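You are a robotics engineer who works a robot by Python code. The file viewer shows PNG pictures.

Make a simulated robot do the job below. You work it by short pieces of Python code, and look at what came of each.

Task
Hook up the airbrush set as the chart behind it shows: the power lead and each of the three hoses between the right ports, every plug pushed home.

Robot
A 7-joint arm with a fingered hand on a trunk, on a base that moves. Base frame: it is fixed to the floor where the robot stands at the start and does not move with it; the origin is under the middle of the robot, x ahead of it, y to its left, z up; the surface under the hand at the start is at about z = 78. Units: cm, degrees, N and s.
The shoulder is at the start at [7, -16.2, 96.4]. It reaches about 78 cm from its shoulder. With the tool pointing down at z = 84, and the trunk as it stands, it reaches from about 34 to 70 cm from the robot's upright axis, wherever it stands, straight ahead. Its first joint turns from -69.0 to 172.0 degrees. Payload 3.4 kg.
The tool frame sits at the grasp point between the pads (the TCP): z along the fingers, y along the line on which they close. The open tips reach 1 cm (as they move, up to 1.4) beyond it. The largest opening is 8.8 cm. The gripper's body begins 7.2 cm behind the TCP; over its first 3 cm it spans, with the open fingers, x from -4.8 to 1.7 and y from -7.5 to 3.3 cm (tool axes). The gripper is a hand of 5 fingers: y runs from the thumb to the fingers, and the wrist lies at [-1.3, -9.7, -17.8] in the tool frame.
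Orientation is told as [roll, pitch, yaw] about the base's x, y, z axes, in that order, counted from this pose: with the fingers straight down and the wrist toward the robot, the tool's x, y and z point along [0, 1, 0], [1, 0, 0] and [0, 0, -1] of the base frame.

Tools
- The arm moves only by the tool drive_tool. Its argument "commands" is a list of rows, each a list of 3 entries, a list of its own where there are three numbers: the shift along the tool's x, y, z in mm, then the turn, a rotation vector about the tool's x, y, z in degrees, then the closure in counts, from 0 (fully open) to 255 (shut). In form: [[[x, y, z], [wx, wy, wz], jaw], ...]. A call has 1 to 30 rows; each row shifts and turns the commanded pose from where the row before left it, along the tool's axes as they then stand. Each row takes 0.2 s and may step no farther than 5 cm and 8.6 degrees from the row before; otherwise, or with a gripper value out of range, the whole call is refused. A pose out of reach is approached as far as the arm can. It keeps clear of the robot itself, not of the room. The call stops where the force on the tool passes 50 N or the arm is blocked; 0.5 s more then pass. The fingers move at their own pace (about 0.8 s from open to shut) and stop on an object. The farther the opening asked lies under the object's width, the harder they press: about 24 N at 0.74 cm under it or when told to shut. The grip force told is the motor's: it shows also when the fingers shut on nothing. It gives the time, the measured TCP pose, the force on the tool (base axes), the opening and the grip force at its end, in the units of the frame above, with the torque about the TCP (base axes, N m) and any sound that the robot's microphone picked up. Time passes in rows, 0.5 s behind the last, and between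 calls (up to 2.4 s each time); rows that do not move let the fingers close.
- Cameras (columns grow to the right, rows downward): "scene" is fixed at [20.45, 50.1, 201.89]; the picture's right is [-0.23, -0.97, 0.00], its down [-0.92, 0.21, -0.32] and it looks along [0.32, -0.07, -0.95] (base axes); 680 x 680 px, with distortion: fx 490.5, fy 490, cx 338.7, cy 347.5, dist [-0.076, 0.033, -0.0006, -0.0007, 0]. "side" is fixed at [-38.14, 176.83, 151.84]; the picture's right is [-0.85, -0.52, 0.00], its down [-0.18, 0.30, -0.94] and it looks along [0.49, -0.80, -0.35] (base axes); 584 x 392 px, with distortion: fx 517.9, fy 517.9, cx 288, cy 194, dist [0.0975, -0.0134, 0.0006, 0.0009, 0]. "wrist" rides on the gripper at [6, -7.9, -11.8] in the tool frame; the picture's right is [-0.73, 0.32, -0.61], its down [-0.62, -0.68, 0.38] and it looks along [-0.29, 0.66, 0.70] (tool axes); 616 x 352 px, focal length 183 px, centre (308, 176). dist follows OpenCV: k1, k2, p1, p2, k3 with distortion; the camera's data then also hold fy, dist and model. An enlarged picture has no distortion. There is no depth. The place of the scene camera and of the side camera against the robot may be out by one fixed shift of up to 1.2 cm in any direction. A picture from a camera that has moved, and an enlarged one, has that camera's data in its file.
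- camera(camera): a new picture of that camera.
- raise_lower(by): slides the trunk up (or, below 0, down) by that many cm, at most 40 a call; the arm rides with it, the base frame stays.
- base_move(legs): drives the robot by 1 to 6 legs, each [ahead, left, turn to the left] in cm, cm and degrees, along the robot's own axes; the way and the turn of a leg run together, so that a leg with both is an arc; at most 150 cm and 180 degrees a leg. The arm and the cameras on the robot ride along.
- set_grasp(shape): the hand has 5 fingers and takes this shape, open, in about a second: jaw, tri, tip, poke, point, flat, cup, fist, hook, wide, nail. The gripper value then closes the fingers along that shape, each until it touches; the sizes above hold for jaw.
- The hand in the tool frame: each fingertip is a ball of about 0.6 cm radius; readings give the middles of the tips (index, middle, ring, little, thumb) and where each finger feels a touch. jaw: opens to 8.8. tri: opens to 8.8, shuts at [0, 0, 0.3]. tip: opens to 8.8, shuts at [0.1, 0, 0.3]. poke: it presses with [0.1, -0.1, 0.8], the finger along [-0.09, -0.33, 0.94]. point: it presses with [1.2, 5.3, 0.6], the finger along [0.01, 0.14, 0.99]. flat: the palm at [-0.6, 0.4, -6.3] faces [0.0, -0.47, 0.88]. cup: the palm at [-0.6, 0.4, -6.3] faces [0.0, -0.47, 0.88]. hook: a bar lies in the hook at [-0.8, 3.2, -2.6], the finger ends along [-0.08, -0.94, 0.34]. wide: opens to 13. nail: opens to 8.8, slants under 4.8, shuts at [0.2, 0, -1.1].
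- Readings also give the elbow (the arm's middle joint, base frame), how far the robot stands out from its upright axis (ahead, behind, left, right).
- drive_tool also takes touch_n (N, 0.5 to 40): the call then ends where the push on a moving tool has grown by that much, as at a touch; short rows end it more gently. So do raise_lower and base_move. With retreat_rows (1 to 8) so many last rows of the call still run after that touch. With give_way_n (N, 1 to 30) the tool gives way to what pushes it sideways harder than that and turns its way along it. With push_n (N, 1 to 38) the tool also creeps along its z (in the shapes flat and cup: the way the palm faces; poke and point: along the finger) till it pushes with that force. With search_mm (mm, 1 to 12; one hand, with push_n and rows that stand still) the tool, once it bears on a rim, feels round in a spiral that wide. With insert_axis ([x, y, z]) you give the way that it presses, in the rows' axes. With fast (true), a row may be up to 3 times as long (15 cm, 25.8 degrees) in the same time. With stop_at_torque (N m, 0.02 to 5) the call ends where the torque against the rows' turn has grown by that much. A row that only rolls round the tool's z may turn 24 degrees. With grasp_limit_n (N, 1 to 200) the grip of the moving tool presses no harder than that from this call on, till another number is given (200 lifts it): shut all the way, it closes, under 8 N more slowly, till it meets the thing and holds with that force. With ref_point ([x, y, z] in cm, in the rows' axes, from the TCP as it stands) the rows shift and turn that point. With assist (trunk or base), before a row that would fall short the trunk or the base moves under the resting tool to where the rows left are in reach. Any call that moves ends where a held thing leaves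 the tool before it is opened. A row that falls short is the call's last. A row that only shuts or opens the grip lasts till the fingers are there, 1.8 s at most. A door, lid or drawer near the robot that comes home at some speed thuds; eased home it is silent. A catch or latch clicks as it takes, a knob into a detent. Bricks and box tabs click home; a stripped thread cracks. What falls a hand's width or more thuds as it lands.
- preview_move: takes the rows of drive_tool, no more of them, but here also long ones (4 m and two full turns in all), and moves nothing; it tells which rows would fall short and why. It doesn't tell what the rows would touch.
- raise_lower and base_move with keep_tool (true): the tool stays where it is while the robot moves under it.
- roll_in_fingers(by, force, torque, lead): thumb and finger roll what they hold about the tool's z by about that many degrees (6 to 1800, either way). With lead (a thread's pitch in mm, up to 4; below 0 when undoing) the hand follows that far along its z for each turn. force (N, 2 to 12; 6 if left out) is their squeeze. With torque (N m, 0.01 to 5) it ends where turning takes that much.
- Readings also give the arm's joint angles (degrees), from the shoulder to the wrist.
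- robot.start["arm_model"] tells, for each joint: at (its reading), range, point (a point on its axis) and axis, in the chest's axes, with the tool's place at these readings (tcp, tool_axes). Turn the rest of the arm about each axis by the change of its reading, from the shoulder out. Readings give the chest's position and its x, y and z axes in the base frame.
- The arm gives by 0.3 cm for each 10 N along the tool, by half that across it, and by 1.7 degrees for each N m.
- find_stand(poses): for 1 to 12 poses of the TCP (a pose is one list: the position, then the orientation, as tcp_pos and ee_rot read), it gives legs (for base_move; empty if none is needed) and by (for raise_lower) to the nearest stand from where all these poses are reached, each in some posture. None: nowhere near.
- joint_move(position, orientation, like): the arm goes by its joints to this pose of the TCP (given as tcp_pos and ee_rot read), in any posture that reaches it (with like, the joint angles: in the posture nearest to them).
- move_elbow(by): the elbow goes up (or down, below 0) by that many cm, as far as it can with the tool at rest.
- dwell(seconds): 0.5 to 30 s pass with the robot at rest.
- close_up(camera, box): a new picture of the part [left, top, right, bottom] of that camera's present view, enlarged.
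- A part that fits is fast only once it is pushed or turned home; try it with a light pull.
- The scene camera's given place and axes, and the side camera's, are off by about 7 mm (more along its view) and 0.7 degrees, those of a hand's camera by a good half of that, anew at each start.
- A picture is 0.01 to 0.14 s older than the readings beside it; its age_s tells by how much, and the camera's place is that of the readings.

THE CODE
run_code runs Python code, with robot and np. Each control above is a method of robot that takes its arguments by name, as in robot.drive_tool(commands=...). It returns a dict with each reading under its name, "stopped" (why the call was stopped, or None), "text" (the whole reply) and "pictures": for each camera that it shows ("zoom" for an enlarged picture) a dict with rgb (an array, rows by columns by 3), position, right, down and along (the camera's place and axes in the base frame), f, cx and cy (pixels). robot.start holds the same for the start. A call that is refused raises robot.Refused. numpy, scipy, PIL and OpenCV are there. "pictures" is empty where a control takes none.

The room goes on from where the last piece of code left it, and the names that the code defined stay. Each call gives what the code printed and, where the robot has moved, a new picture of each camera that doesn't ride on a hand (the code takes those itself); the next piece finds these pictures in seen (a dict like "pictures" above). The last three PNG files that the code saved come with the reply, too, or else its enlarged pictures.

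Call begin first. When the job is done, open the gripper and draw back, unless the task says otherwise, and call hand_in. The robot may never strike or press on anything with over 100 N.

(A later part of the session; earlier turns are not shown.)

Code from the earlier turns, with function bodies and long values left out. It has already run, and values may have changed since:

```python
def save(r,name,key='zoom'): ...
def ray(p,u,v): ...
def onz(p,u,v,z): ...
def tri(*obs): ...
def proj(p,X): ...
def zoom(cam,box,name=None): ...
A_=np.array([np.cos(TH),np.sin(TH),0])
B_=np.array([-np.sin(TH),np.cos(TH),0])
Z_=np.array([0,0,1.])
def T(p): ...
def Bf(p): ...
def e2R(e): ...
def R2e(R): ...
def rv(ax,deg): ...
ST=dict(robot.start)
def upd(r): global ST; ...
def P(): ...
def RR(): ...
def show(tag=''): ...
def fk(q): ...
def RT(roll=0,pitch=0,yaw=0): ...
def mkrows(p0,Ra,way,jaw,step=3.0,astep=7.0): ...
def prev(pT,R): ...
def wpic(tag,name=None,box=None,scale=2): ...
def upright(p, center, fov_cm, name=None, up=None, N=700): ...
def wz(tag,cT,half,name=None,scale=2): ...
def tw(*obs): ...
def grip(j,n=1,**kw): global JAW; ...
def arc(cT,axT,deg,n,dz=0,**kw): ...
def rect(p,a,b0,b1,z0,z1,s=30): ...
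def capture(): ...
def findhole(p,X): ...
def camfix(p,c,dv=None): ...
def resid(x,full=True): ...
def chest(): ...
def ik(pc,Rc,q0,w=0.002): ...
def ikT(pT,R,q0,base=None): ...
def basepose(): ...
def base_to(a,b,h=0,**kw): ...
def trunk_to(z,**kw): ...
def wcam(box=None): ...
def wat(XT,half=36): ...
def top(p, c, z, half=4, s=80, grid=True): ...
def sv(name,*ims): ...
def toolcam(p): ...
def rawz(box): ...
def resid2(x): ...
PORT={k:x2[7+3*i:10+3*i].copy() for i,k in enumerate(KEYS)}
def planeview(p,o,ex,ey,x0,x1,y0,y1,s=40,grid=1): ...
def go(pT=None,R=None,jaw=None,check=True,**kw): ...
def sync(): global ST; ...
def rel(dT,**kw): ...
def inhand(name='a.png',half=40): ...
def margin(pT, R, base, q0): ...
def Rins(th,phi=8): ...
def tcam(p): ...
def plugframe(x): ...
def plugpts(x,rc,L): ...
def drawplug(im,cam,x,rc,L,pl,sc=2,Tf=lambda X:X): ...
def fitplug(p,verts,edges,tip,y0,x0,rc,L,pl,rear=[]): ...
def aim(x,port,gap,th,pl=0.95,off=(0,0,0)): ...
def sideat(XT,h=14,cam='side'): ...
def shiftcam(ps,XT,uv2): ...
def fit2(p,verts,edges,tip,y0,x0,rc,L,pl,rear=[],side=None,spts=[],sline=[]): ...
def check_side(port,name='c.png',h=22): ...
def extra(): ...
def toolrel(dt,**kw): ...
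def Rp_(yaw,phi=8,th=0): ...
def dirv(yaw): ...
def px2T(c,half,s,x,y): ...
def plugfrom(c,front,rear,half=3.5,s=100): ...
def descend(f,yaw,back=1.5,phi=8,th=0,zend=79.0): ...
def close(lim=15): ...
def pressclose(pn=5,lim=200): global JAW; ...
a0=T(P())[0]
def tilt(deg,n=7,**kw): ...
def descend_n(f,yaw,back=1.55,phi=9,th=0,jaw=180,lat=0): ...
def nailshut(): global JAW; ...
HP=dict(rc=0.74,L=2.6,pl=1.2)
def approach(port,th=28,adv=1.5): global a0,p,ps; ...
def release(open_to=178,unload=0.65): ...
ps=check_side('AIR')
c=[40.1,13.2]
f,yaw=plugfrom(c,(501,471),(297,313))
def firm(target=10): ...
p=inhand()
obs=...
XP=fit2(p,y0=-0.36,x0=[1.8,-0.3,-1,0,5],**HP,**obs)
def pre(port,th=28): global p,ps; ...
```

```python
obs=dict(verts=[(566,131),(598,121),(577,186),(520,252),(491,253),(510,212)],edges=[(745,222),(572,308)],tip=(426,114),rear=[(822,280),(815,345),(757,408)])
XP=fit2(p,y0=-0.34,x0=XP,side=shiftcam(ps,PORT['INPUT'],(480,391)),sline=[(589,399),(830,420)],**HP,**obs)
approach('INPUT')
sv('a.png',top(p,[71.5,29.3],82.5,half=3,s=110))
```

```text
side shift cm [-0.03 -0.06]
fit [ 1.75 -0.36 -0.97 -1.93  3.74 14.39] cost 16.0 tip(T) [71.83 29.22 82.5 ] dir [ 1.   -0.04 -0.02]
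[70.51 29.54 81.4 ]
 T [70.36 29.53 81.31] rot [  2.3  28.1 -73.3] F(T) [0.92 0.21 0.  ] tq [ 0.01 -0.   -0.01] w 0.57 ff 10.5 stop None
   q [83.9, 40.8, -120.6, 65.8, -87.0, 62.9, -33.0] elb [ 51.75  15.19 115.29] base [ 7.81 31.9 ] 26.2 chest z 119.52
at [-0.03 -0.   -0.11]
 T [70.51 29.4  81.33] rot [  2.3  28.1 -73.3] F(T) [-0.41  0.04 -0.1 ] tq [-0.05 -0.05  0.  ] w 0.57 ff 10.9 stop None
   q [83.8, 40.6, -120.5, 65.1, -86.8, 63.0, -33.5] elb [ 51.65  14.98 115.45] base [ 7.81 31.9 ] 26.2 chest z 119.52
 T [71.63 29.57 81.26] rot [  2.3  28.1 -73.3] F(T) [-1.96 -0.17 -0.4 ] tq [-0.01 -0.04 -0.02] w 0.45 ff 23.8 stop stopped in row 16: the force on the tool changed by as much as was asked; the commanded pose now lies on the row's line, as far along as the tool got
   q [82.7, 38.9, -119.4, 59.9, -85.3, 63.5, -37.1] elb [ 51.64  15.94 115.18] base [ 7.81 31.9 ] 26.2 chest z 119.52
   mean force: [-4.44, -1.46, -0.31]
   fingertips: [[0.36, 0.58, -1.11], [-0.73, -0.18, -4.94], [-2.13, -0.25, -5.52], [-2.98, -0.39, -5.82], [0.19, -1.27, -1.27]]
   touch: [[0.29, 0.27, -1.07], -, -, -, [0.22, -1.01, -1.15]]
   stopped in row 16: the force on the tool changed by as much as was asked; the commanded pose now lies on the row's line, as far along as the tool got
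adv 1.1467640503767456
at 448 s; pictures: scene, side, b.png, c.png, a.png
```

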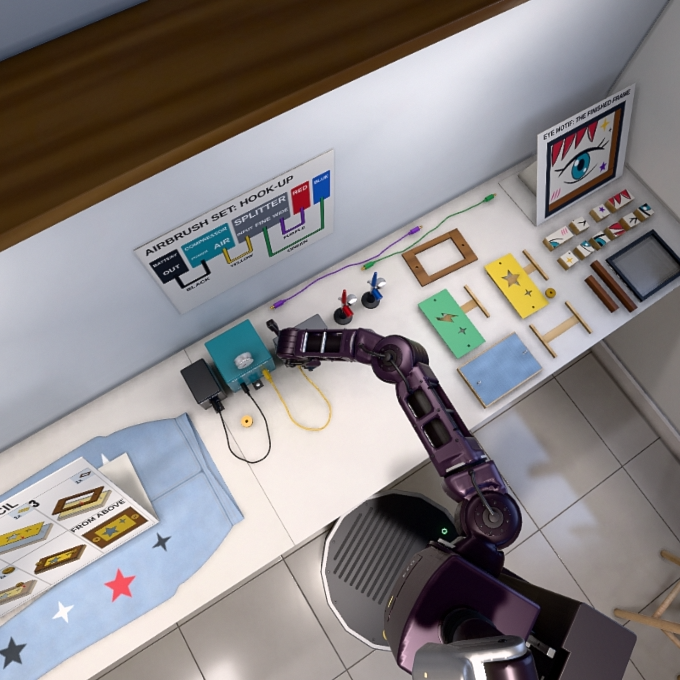

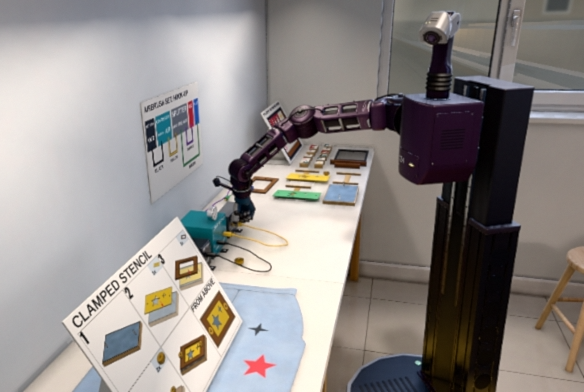

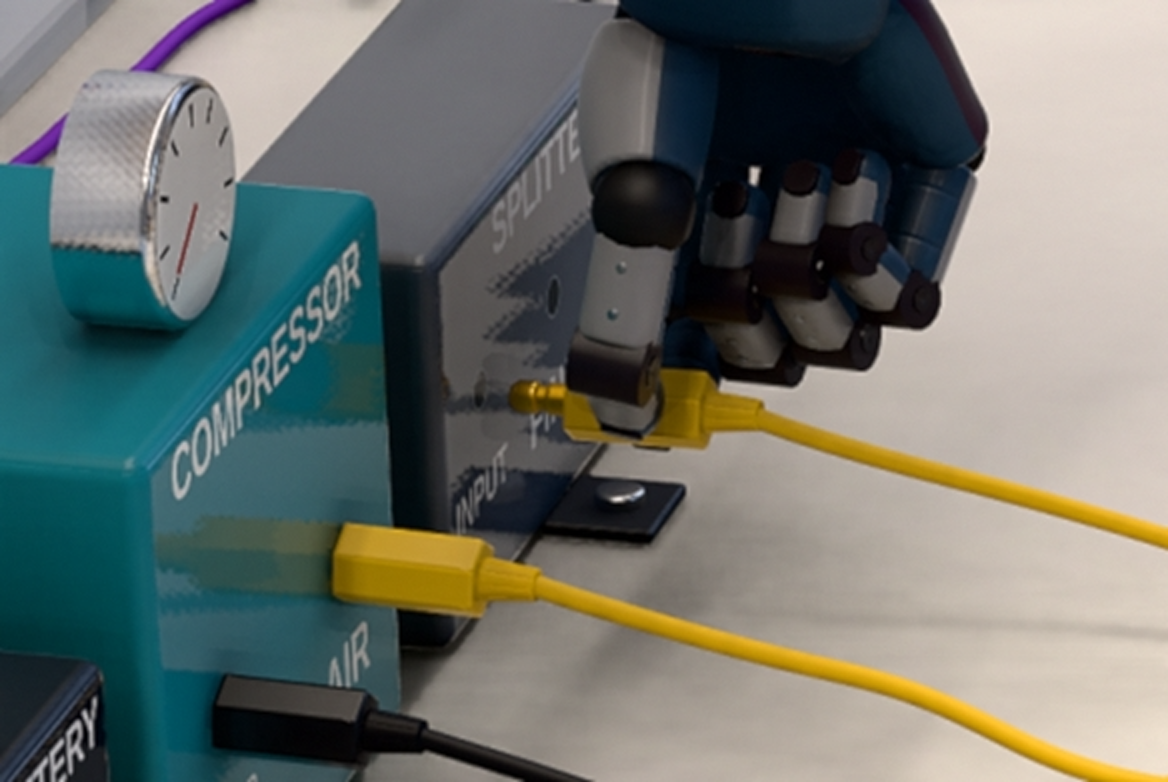

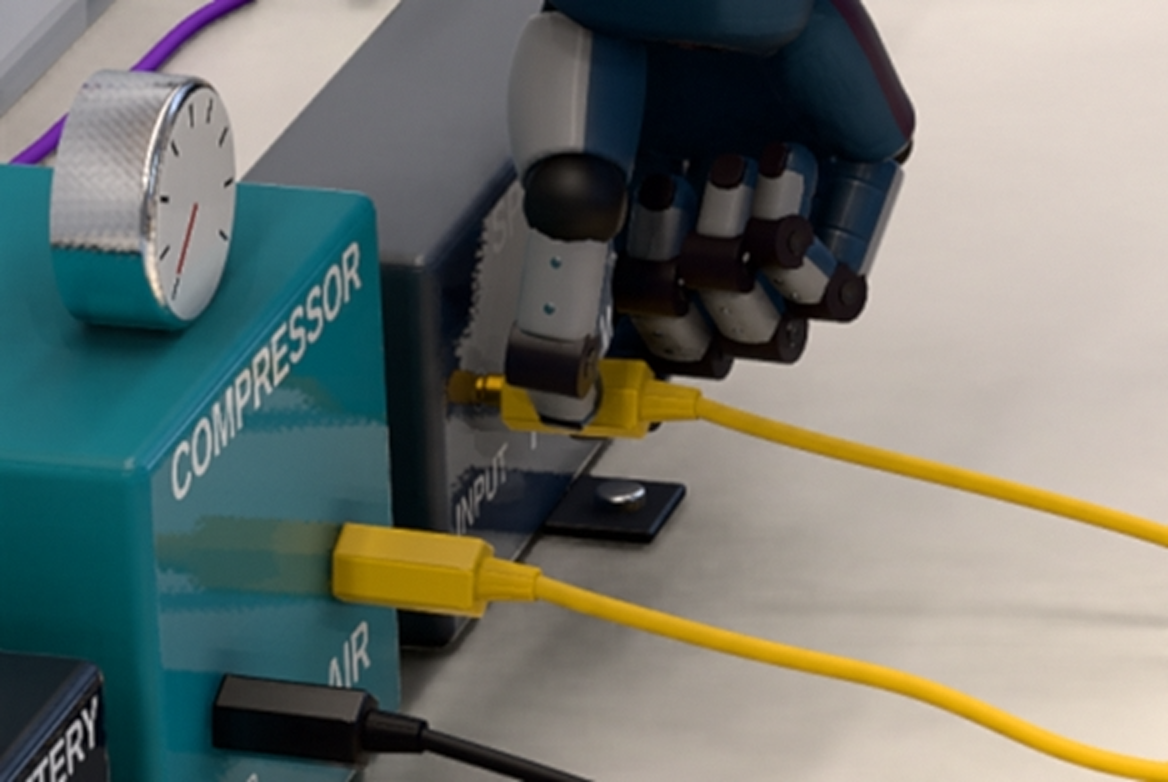

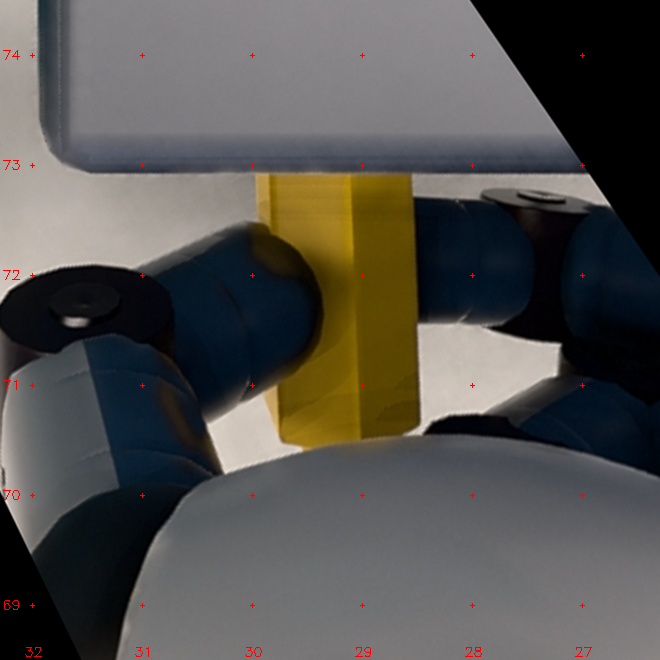

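```python
def tilt(deg,n=7,**kw):
    ft=np.array(ST['fingertips']);c=(ft[0]+ft[4])/2
    r=upd(robot.drive_tool(commands=[[[0,0,0],[0,deg/n,0],255]]*n+[[[0,0,0],[0,0,0],255]]*2,ref_point=[float(v) for v in c],**kw));show();extra()
tilt(10,n=8,touch_n=8)
tilt(-1.5,n=2)
rel([0,0.1,0],step=0.1,hold=2);extra()
p=inhand();im0=top(p,[71.5,29.3],82.5,half=3,s=100)
rel([1.4,0,0],step=0.1,touch_n=18,hold=3);extra();print('adv',T(P())[0]-a0)
p=inhand();sv('a.png',im0,top(p,[71.5,29.3],82.5,half=3,s=100))
ps=check_side('INPUT')
```

```text
T [71.9  29.56 81.11] rot [ 12.1  28.1 -73.5] F(T) [-2.18  0.43  0.3 ] tq [-0.02  0.01 -0.01] w 0.52 ff 10.8 stop None
   q [84.7, 41.1, -123.0, 69.9, -96.2, 57.8, -18.7] elb [ 51.65  14.57 115.98] base [ 7.81 31.9 ] 26.2 chest z 119.52
   mean force: [-1.54, -0.5, -0.49]
   fingertips: [[0.33, 0.62, -0.95], [-0.73, -0.18, -4.94], [-2.13, -0.32, -5.58], [-3.09, -0.41, -5.96], [0.19, -1.27, -1.27]]
   touch: [[0.29, 0.34, -1.09], -, -, -, [0.17, -0.93, -1.15]]
 T [71.91 29.55 81.1 ] rot [ 11.   27.9 -73.3] F(T) [-1.9 -0.3 -1.6] tq [0.   0.   0.01] w 0.52 ff 18.8 stop None
   q [84.5, 40.8, -122.6, 68.8, -94.8, 58.5, -21.1] elb [ 51.62  14.68 115.6 ] base [ 7.81 31.9 ] 26.2 chest z 119.52
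   mean force: [-2.34, -0.51, -0.94]
   fingertips: [[0.36, 0.54, -1.16], [-0.73, -0.18, -4.94], [-2.09, -0.32, -5.52], [-3.14, -0.43, -5.92], [0.19, -1.27, -1.27]]
   touch: [[0.28, 0.26, -1.09], -, -, -, [0.2, -1.02, -1.17]]
 T [71.92 29.61 81.13] rot [ 11.   27.9 -73.3] F(T) [-2.54 -0.92 -1.1 ] tq [-0.01 -0.02 -0.04] w 0.55 ff 24.1 stop None
   q [84.5, 40.7, -122.6, 68.6, -94.7, 58.5, -21.2] elb [ 51.62  14.68 115.6 ] base [ 7.81 31.9 ] 26.2 chest z 119.52
   mean force: [-2.17, -1.75, -0.92]
   fingertips: [[0.36, 0.54, -1.16], [-0.73, -0.18, -4.94], [-2.18, -0.33, -5.55], [-3.08, -0.35, -6.06], [0.19, -1.27, -1.27]]
   touch: [[0.29, 0.27, -1.11], -, -, -, [0.22, -0.98, -1.16]]
 T [72.45 29.45 81.33] rot [ 11.   27.8 -73.3] F(T) [-17.55   0.01  -0.1 ] tq [ 0.01 -0.15 -0.1 ] w 0.37 ff 24.1 stop None
   q [83.4, 39.5, -121.8, 64.7, -93.2, 58.6, -24.2] elb [ 51.5   15.6  115.05] base [ 7.81 31.9 ] 26.2 chest z 119.53
   mean force: [-16.91, -5.41, 0.01]
   fingertips: [[0.34, 0.61, -0.97], [-0.73, -0.18, -4.94], [-2.18, -0.33, -5.55], [-3.08, -0.35, -6.06], [-0.26, -1.16, -1.32]]
   touch: [[0.41, 0.24, -1.1], -, -, -, [-0.29, -0.92, -1.29]]
adv 1.9709245055367575
at 457 s; pictures: scene, side, a.png, c.png
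```

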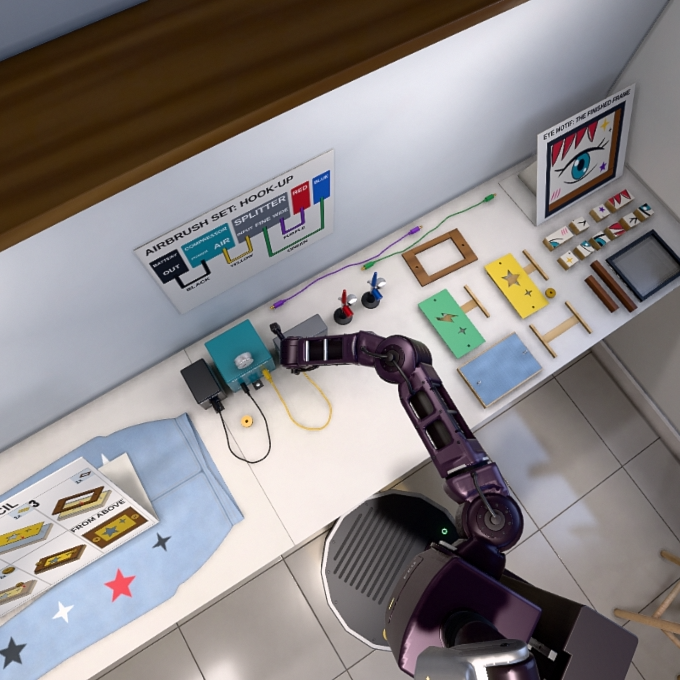

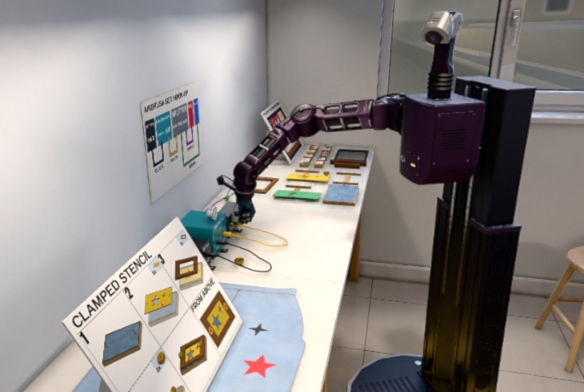

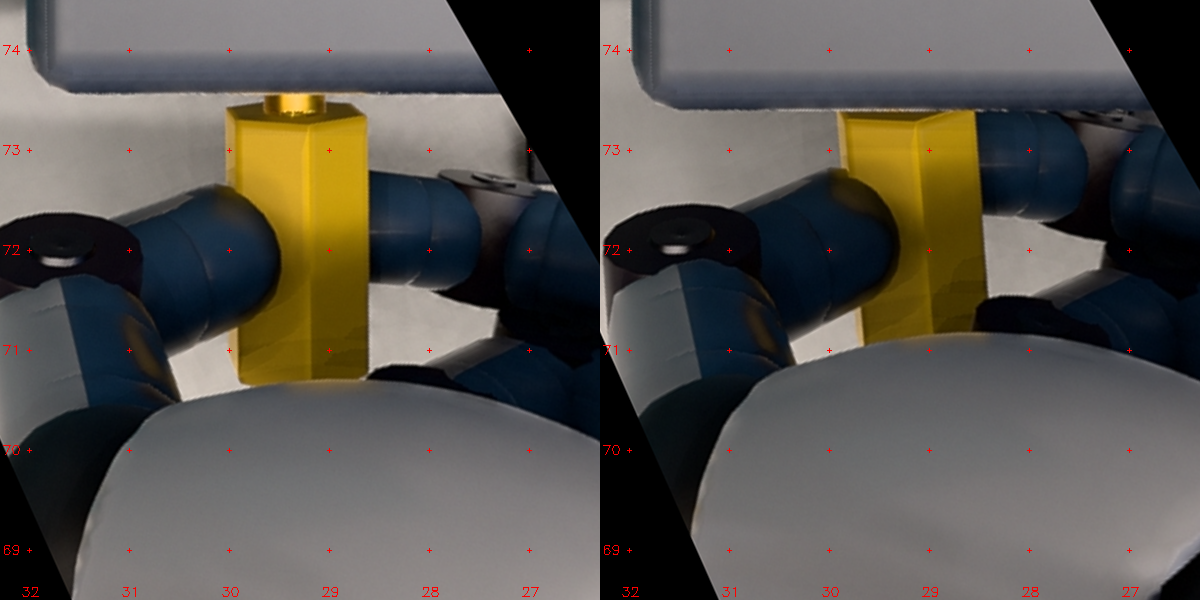

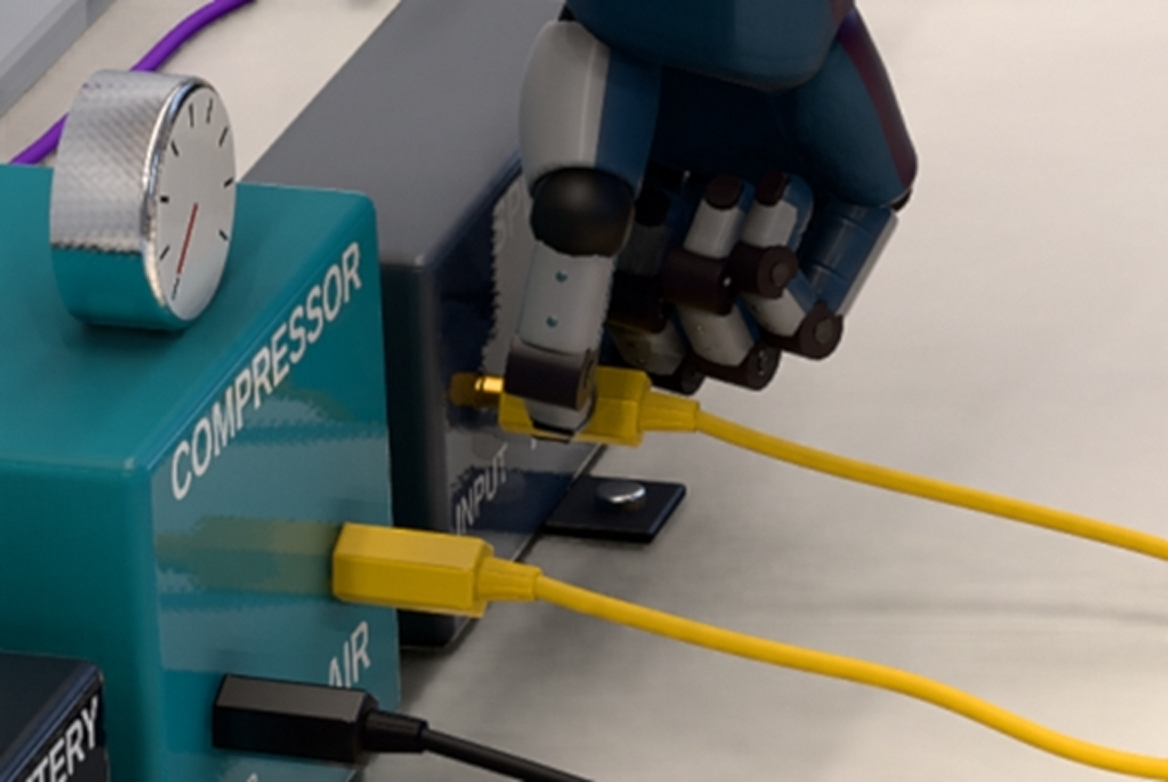

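```python
def wrench(port,n=3):
    Fs=[];Ts=[]
    for i in range(n):
        r=upd(robot.dwell(seconds=0.5));Fs.append(r['mean force']);Ts.append(r['wrist_torque'])
        if 'heard' in r['text']: extra()
    F=T(np.mean(Fs,0));Tq=T(np.mean(Ts,0));r_=(PORT[port]+[0.25,0,0]-T(P()))/100
    M=Tq-np.cross(r_,F);print('F',F,'couple',np.round(M,3).tolist());return F,M
def swing(port,dz=0,db=0,push=0,n=4,**kw):
    c=Bf(PORT[port]+[0.25,0,0]);way=[]
    for i in range(1,n+1):
        Q=rv(Z_,dz*i/n+1e-9)@rv(B_,db*i/n+1e-9);way.append((c+Q@(P()-c)+A_*push*i/n,Q@RR()))
    r=upd(robot.drive_tool(commands=mkrows(P(),RR(),way,255)+[[[0,0,0],[0,0,0],255]]*2,**kw));show();extra();return 'snap' in r['text']
sync();wrench('INPUT')
swing('INPUT',dz=-5,db=1.5,n=5)
wrench('INPUT')
p=inhand();sv('a.png',top(p,[71.5,29.3],82.5,half=3,s=100))
ps=check_side('INPUT')
```

```text
F [-17.9    0.28  -0.05] couple [0.036, 0.049, -0.114]
 T [72.71 29.73 81.2 ] rot [  9.2  27.8 -79.4] F(T) [-16.44  -2.27  -2.  ] tq [ 0.06 -0.15 -0.1 ] w 0.36 ff 23.9 stop None
   q [82.9, 38.1, -120.7, 61.6, -90.3, 61.1, -22.3] elb [ 51.55  16.47 115.07] base [ 7.81 31.89] 26.2 chest z 119.55
   mean force: [-15.13, -7.63, -1.14]
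   fingertips: [[0.34, 0.61, -0.97], [-0.73, -0.18, -4.94], [-2.18, -0.33, -5.55], [-3.08, -0.35, -6.06], [-0.38, -1.13, -1.44]]
   touch: [[0.29, 0.38, -1.16], -, -, -, [-0.2, -0.78, -1.23]]
F [-16.12  -2.55  -1.1 ] couple [0.009, 0.065, -0.004]
at 461 s; pictures: scene, side, a.png, c.png
```

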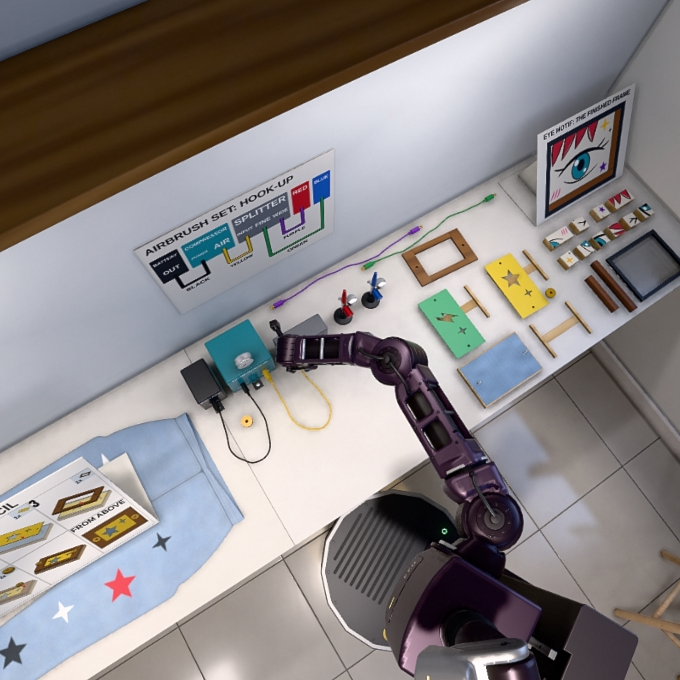

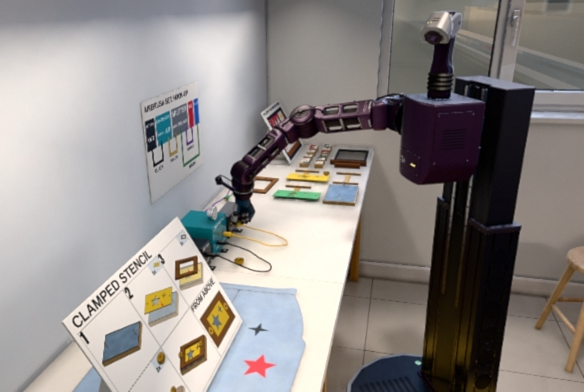

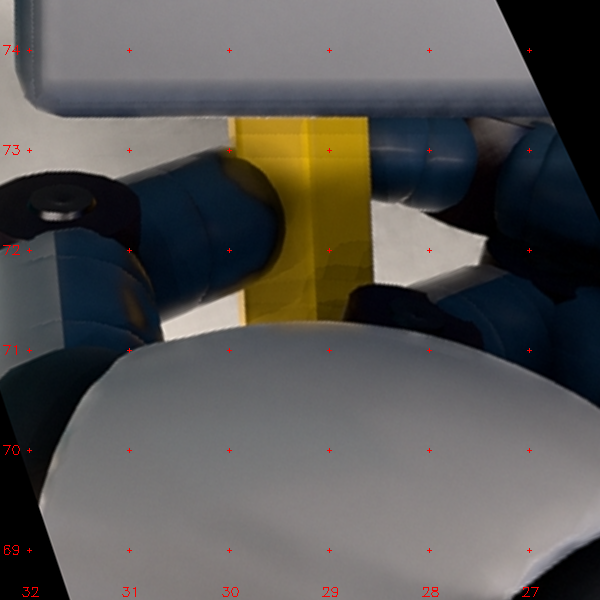

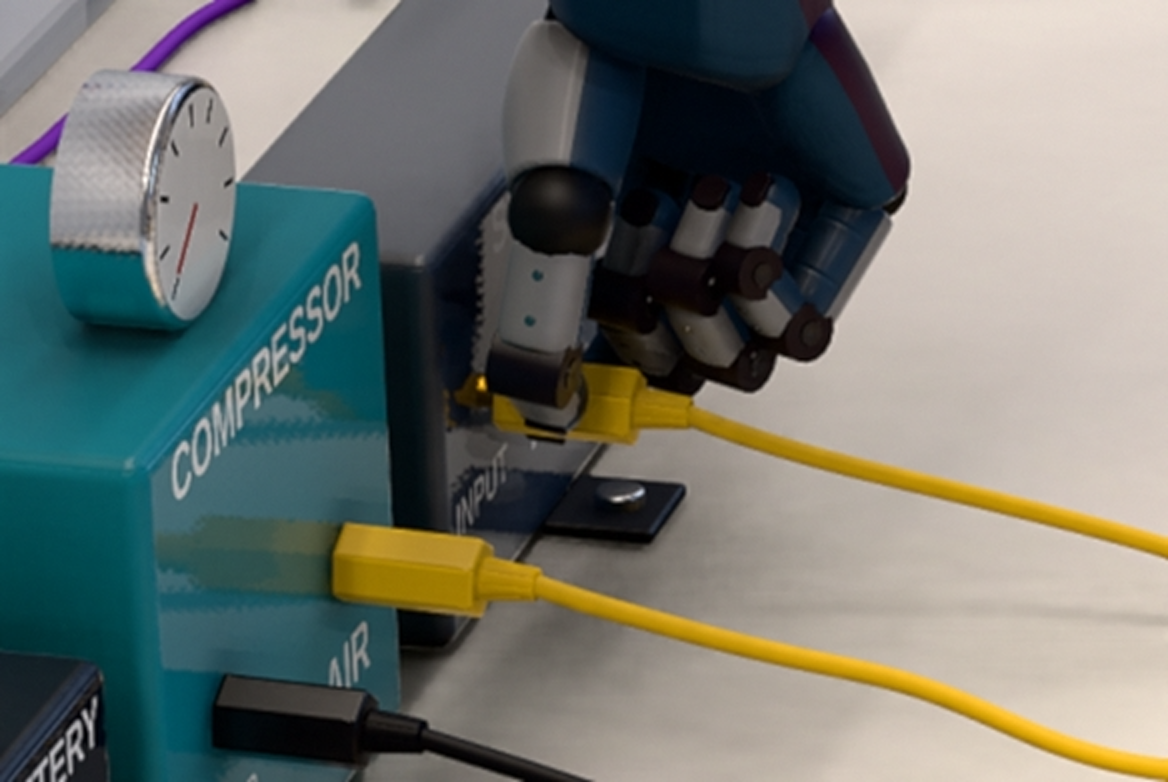

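```python
rel([0.6,0,0.03],step=0.08,touch_n=8,hold=3);extra();print('adv',T(P())[0]-a0)
wrench('INPUT',2)
p=inhand();sv('a.png',top(p,[71.5,29.3],82.5,half=3,s=100))
ps=check_side('INPUT')
```

```text
T [72.87 29.62 81.16] rot [  9.2  27.7 -79.4] F(T) [-21.99  -1.21  -0.6 ] tq [ 0.02 -0.22 -0.13] w 0.31 ff 24.0 stop None
   q [82.4, 37.5, -120.3, 59.7, -89.5, 61.3, -23.8] elb [ 51.87  16.83 114.63] base [ 7.8  31.89] 26.2 chest z 119.59
   mean force: [-20.39, -7.8, -0.76]
   fingertips: [[0.34, 0.61, -0.97], [-0.73, -0.18, -4.94], [-2.18, -0.33, -5.55], [-3.08, -0.35, -6.06], [-0.54, -1.19, -1.37]]
   touch: [[0.34, 0.34, -1.08], -, -, -, [-0.52, -0.75, -1.35]]
adv 2.3900712675776674
F [-21.86  -1.15  -0.76] couple [-0.006, 0.089, -0.071]
at 465 s; pictures: scene, side, a.png, c.png
```

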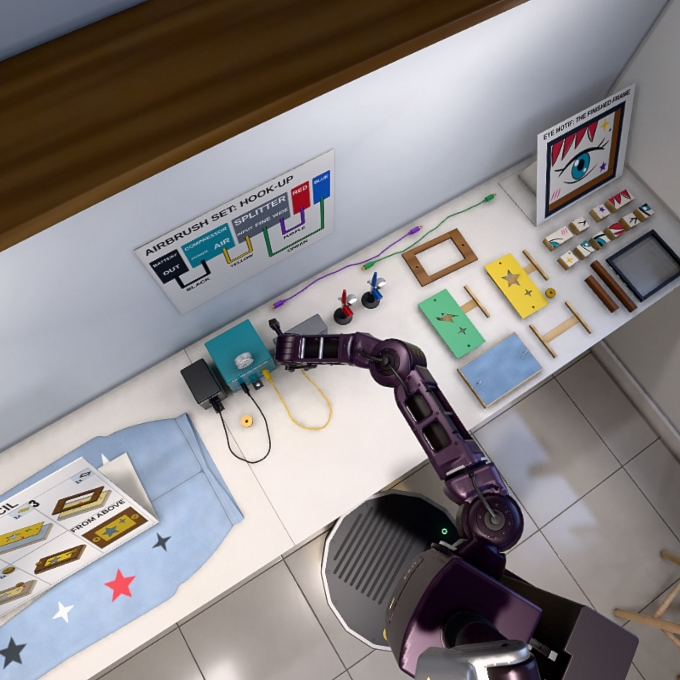

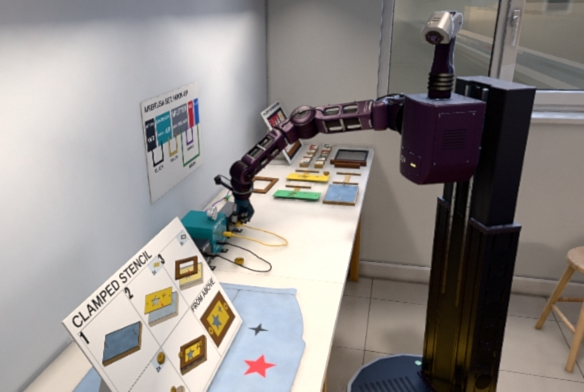

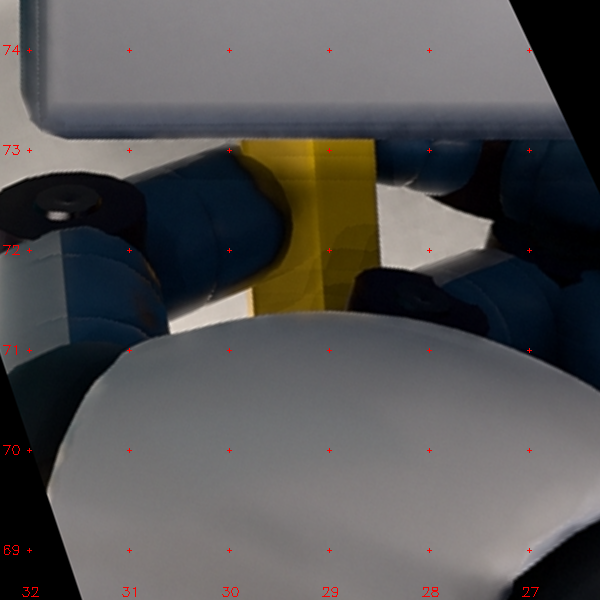

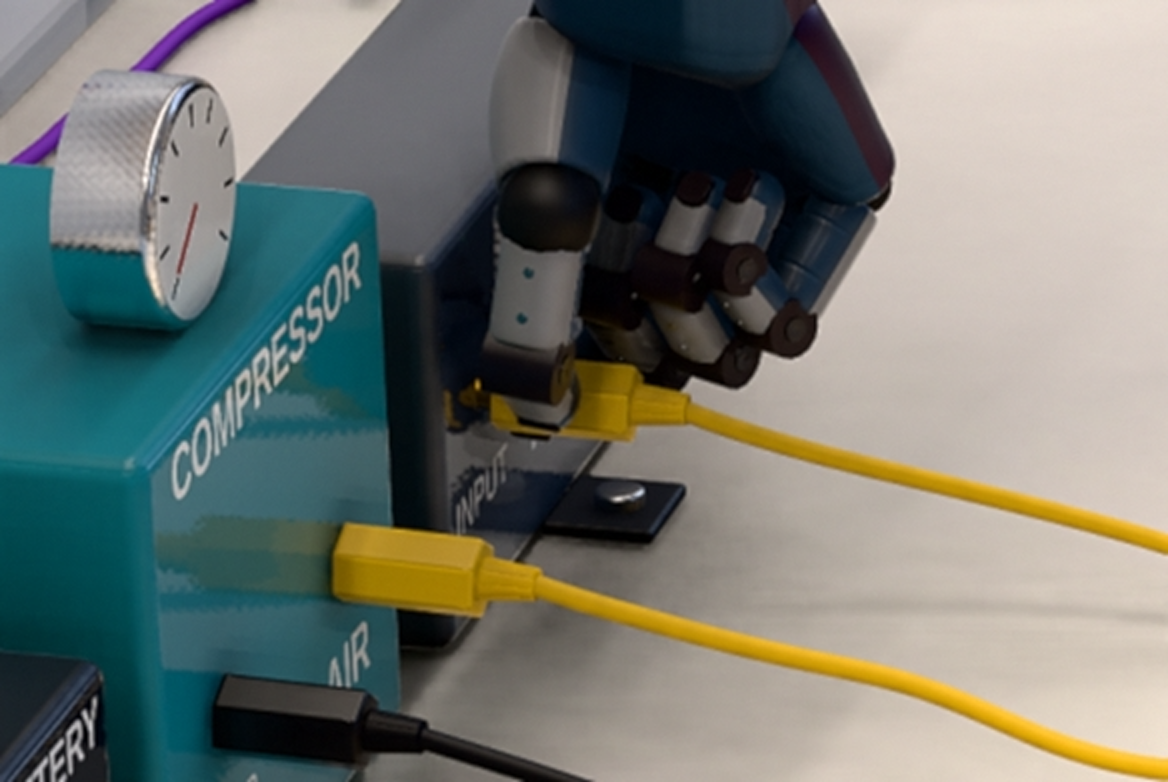

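```python
sn=swing('INPUT',dz=-4,db=3,n=6)
wrench('INPUT',2)
p=inhand();sv('a.png',top(p,[71.5,29.3],82.5,half=3,s=100))
ps=check_side('INPUT')
```

```text
T [73.19 29.72 81.31] rot [  6.   27.6 -84.5] F(T) [-16.49  -1.51  -1.7 ] tq [-0.01 -0.16 -0.1 ] w 0.28 ff 23.7 stop None
   q [81.3, 35.7, -118.5, 54.3, -85.3, 64.6, -26.0] elb [ 51.96  17.8  114.13] base [ 7.8 31.9] 26.2 chest z 119.36
   mean force: [-14.05, -6.53, -0.93]
   fingertips: [[0.34, 0.61, -0.97], [-0.73, -0.18, -4.94], [-2.18, -0.33, -5.55], [-3.08, -0.35, -6.06], [-0.54, -1.19, -1.37]]
   touch: [[0.35, 0.35, -1.03], -, -, -, [-0.37, -0.8, -1.26]]
   heard: snap
F [-15.32  -1.46  -1.15] couple [0.028, -0.005, -0.01]
at 467 s; pictures: scene, side, a.png, c.png
```

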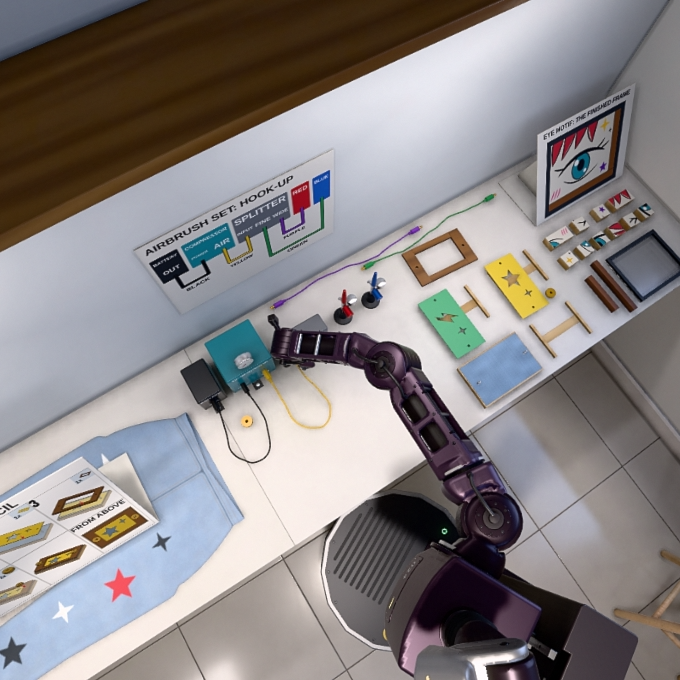

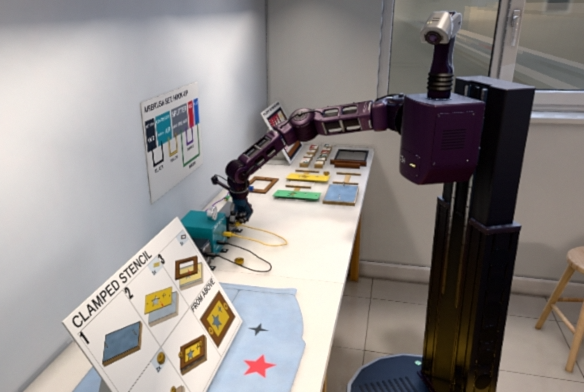

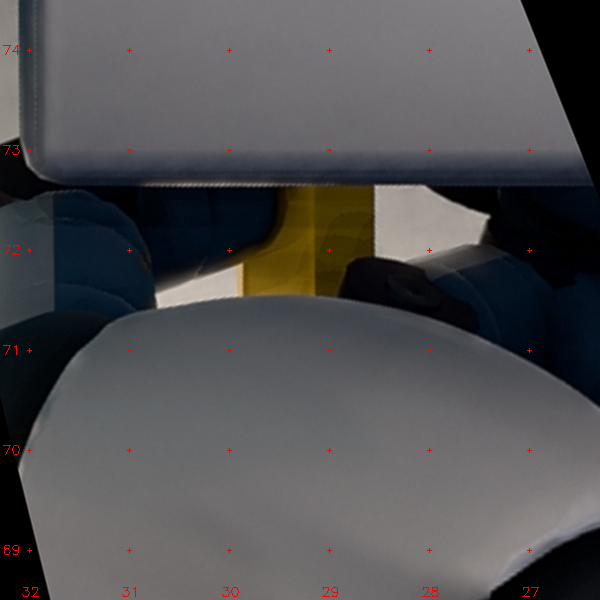

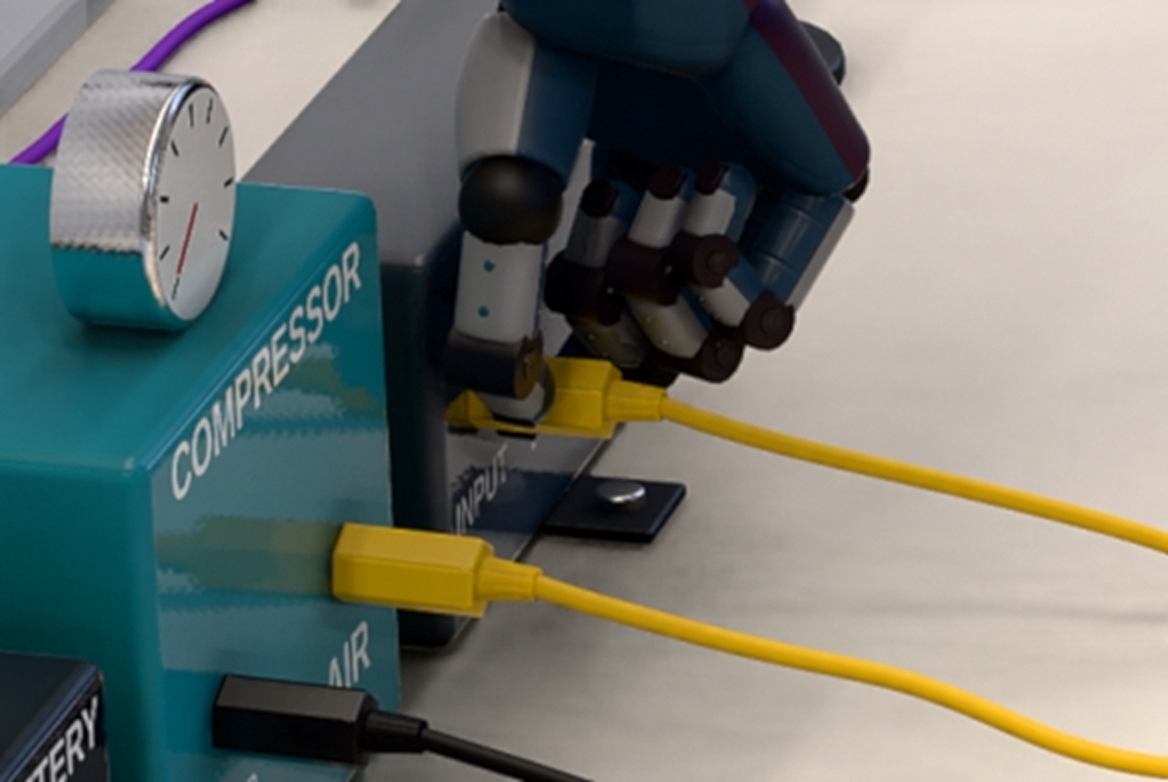

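```python
release(unload=1.0)
ps=check_side('INPUT')
go([62,24,102],RT(0,0,-30))
zs=sideat([87,-5,78.6],75,'scene');sv('a.png',top(zs,[83,-8],78.65,half=19,s=22))
```

```text
T [72.92 29.72 81.31] rot [  6.1  27.7 -84.4] F(T) [ 4.13 -1.21 -0.6 ] tq [ 0.03  0.03 -0.02] w 0.34 ff 23.5 stop None
   q [82.2, 37.0, -118.9, 57.8, -86.5, 64.2, -23.7] elb [ 52.05  16.8  114.91] base [ 7.81 31.9 ] 26.2 chest z 119.5
 T [72.88 29.76 81.3 ] rot [  6.   27.7 -84.4] F(T) [-0.54 -0.66  1.6 ] tq [-0.01  0.01  0.03] w 1.91 ff 0.1 stop None
   q [82.2, 37.1, -118.9, 58.0, -86.5, 64.3, -23.6] elb [ 51.74  16.96 114.33] base [ 7.8 31.9] 26.2 chest z 119.55
   mean force: [1.46, 0.1, 0.49]
   fingertips: [[0.17, 1.54, -0.96], [-0.7, -0.35, -4.14], [-2.14, -0.61, -4.7], [-3.08, -0.66, -5.42], [0.22, -1.59, -1.23]]
   touch: [-, [-1.03, 0.2, -2.09], -, -, -]
 T [72.88 29.75 81.33] rot [  6.   27.7 -84.4] F(T) [ 0.18 -1.33  2.2 ] tq [-0.01  0.03  0.03] w 2.59 ff 0.0 stop None
   q [82.3, 37.1, -118.9, 58.0, -86.4, 64.4, -23.6] elb [ 51.74  16.96 114.33] base [ 7.81 31.9 ] 26.2 chest z 119.54
   mean force: [0.1, -0.77, 2.52]
   fingertips: [[0.24, 1.86, -1.02], [-0.68, -0.33, -4.01], [-2.15, -0.56, -4.57], [-3.07, -0.73, -5.16], [0.22, -1.89, -1.22]]
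   touch: [-, [-0.88, 0.23, -1.99], -, -, -]
 T [72.48 29.72 81.32] rot [  6.   27.7 -84.5] F(T) [ 0.97 -1.18  2.8 ] tq [0.01 0.08 0.05] w 2.68 ff 0.1 stop None
   q [82.5, 37.5, -119.1, 59.3, -86.9, 64.2, -22.6] elb [ 51.7   16.74 114.78] base [ 7.81 31.9 ] 26.2 chest z 119.54
 T [71.75 28.4  84.42] rot [  6.   27.7 -84.5] F(T) [-1.14 -0.24 -0.7 ] tq [0.02 0.   0.02] w 2.68 ff 0.1 stop None
   q [87.6, 42.9, -119.8, 68.7, -88.7, 66.8, -19.5] elb [ 51.66  13.95 117.31] base [ 7.81 31.9 ] 26.2 chest z 119.54
 T [67.67 28.46 89.42] rot [  6.1  27.7 -84.4] F(T) [-1.55  0.11 -0.2 ] tq [ 0.01 -0.    0.  ] w 2.68 ff 0.1 stop None
   q [95.5, 49.7, -120.8, 86.8, -92.1, 71.7, -9.4] elb [ 50.9   10.41 120.77] base [ 7.81 31.9 ] 26.2 chest z 120.25
 T [ 61.85  23.94 102.1 ] rot [ -0.1   0.2 -11. ] F(T) [ 0.17  0.79 -0.4 ] tq [-0.01  0.03  0.02] w 2.68 ff 0.1 stop None
   q [129.9, 57.0, -143.3, 123.4, -116.1, 81.2, -58.4] elb [ 46.32   5.09 130.96] base [ 7.81 31.9 ] 26.2 chest z 121.06
at 479 s; pictures: scene, side, c.png, a.png
```

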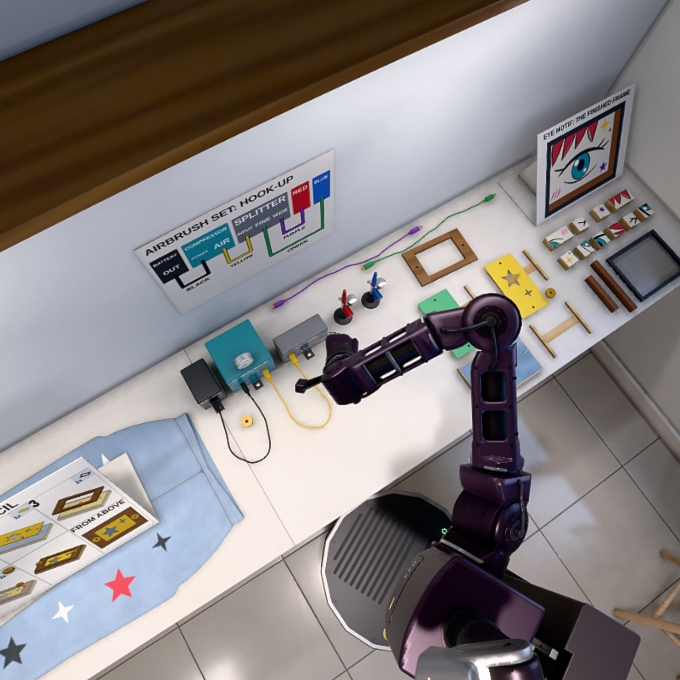

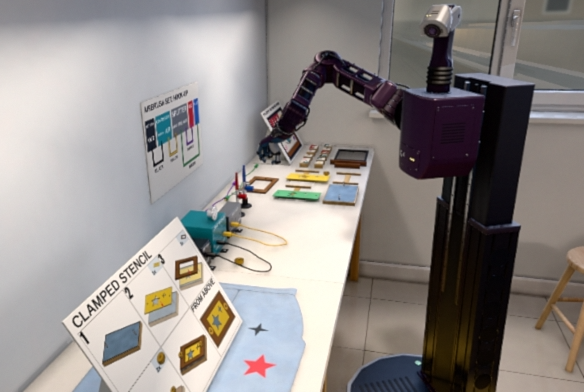

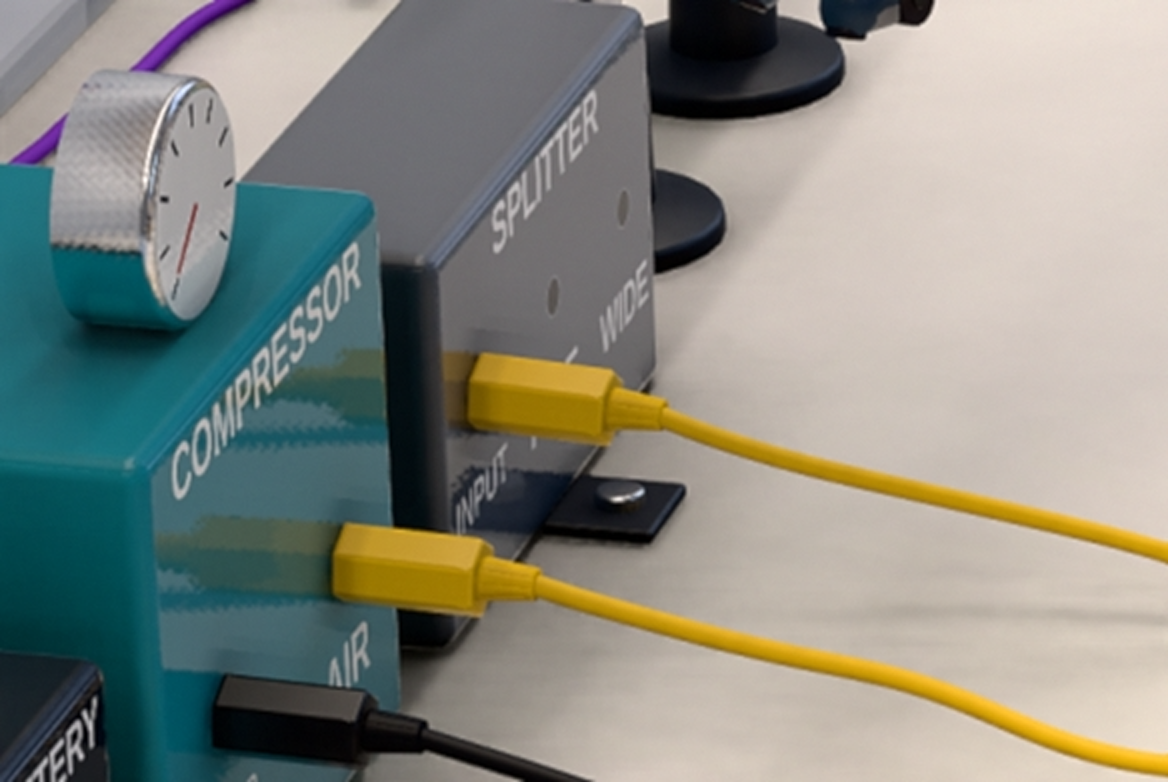

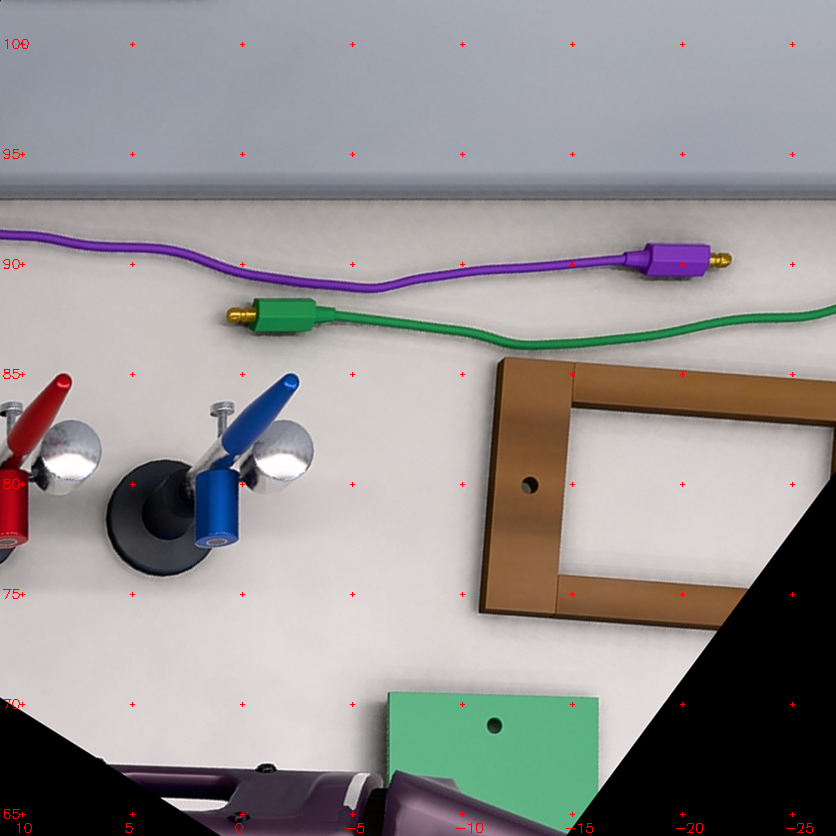

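```python
for base in [(14,2,20,116),(16,8,20,114),(14,8,30,112),(18,5,10,114)]:
    print(base,*margin([87,-3,77.5],RT(9,0,20),base,np.array([90,40,-115,60,-110,45,-130.])),*margin([84,-22,124],RT(9,0,0),base[:3]+(140,),np.array([90,40,-115,60,-110,45,-130.])))
go([62,20,104],RT(0,0,-10))
base_to(8,8,20)
base_to(16,8,20)
print(prev([80,-12,96],RT(0,0,10)))
```

```text
(14, 2, 20, 116) [  63.46   24.42  -62.29   16.06  -89.56   37.56 -201.27] 0.78 -29.3 [  95.21   68.09  -95.38   67.11  -93.48   52.74 -156.19] 0.01 15.8
(16, 8, 20, 114) [  60.49   43.53  -71.34   43.99  -89.87   36.9  -186.03] 0.08 -14.0 [  91.6    74.68  -89.51   65.8   -89.91   54.17 -166.  ] 0.02 6.0
(14, 8, 30, 112) [  54.05   55.74  -60.49   46.84  -89.78   39.71 -186.98] 0.07 -15.0 [  82.83   84.87  -78.76   61.35  -88.47   55.63 -171.77] 0.02 0.2
(18, 5, 10, 114) [  67.73   29.6   -85.59   43.24  -90.3    34.   -177.95] 0.06 -5.9 [  95.52   62.02  -96.25   71.99  -93.32   52.06 -154.98] 0.01 17.0
 T [ 61.99  20.12 104.16] rot [-0.3 -0.1  9.2] F(T) [-0.29 -0.85 -0.2 ] tq [-0.01  0.   -0.01] w 2.68 ff 0.1 stop None
   q [139.7, 75.8, -145.9, 127.3, -123.7, 75.8, -89.5] elb [ 41.21  -2.8  127.07] base [ 7.81 31.9 ] 26.2 chest z 121.81
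base T [ 61.    -9.66 104.1 ] rot [-0.2  0.   2.6] F(T) [-0.07 -0.19  0.4 ] tq [0.01 0.02 0.  ] w 2.68 ff 0.0 stop None
   q [139.7, 75.8, -145.8, 127.1, -123.6, 75.6, -89.5] elb [ 38.05 -29.93 126.94] base [8.11 7.98] 20.1 chest z 121.81
base T [ 68.87  -9.67 104.16] rot [-0.2  0.   2.7] F(T) [-0.42 -0.6   0.1 ] tq [-0.   -0.03 -0.02] w 2.68 ff 0.1 stop None
   q [139.7, 75.8, -145.9, 127.1, -123.6, 75.6, -89.5] elb [ 45.93 -29.78 127.14] base [16.35  7.62] 20.3 chest z 121.78
every row is in reach
fingertips at the last pose, as now bent (base frame): [[81.1, 16.0, 96.9], [79.6, 14.1, 99.8], [80.0, 12.8, 100.5], [80.4, 11.8, 101.1], [77.7, 14.1, 97.1]]
at 484 s; pictures: scene, side
```

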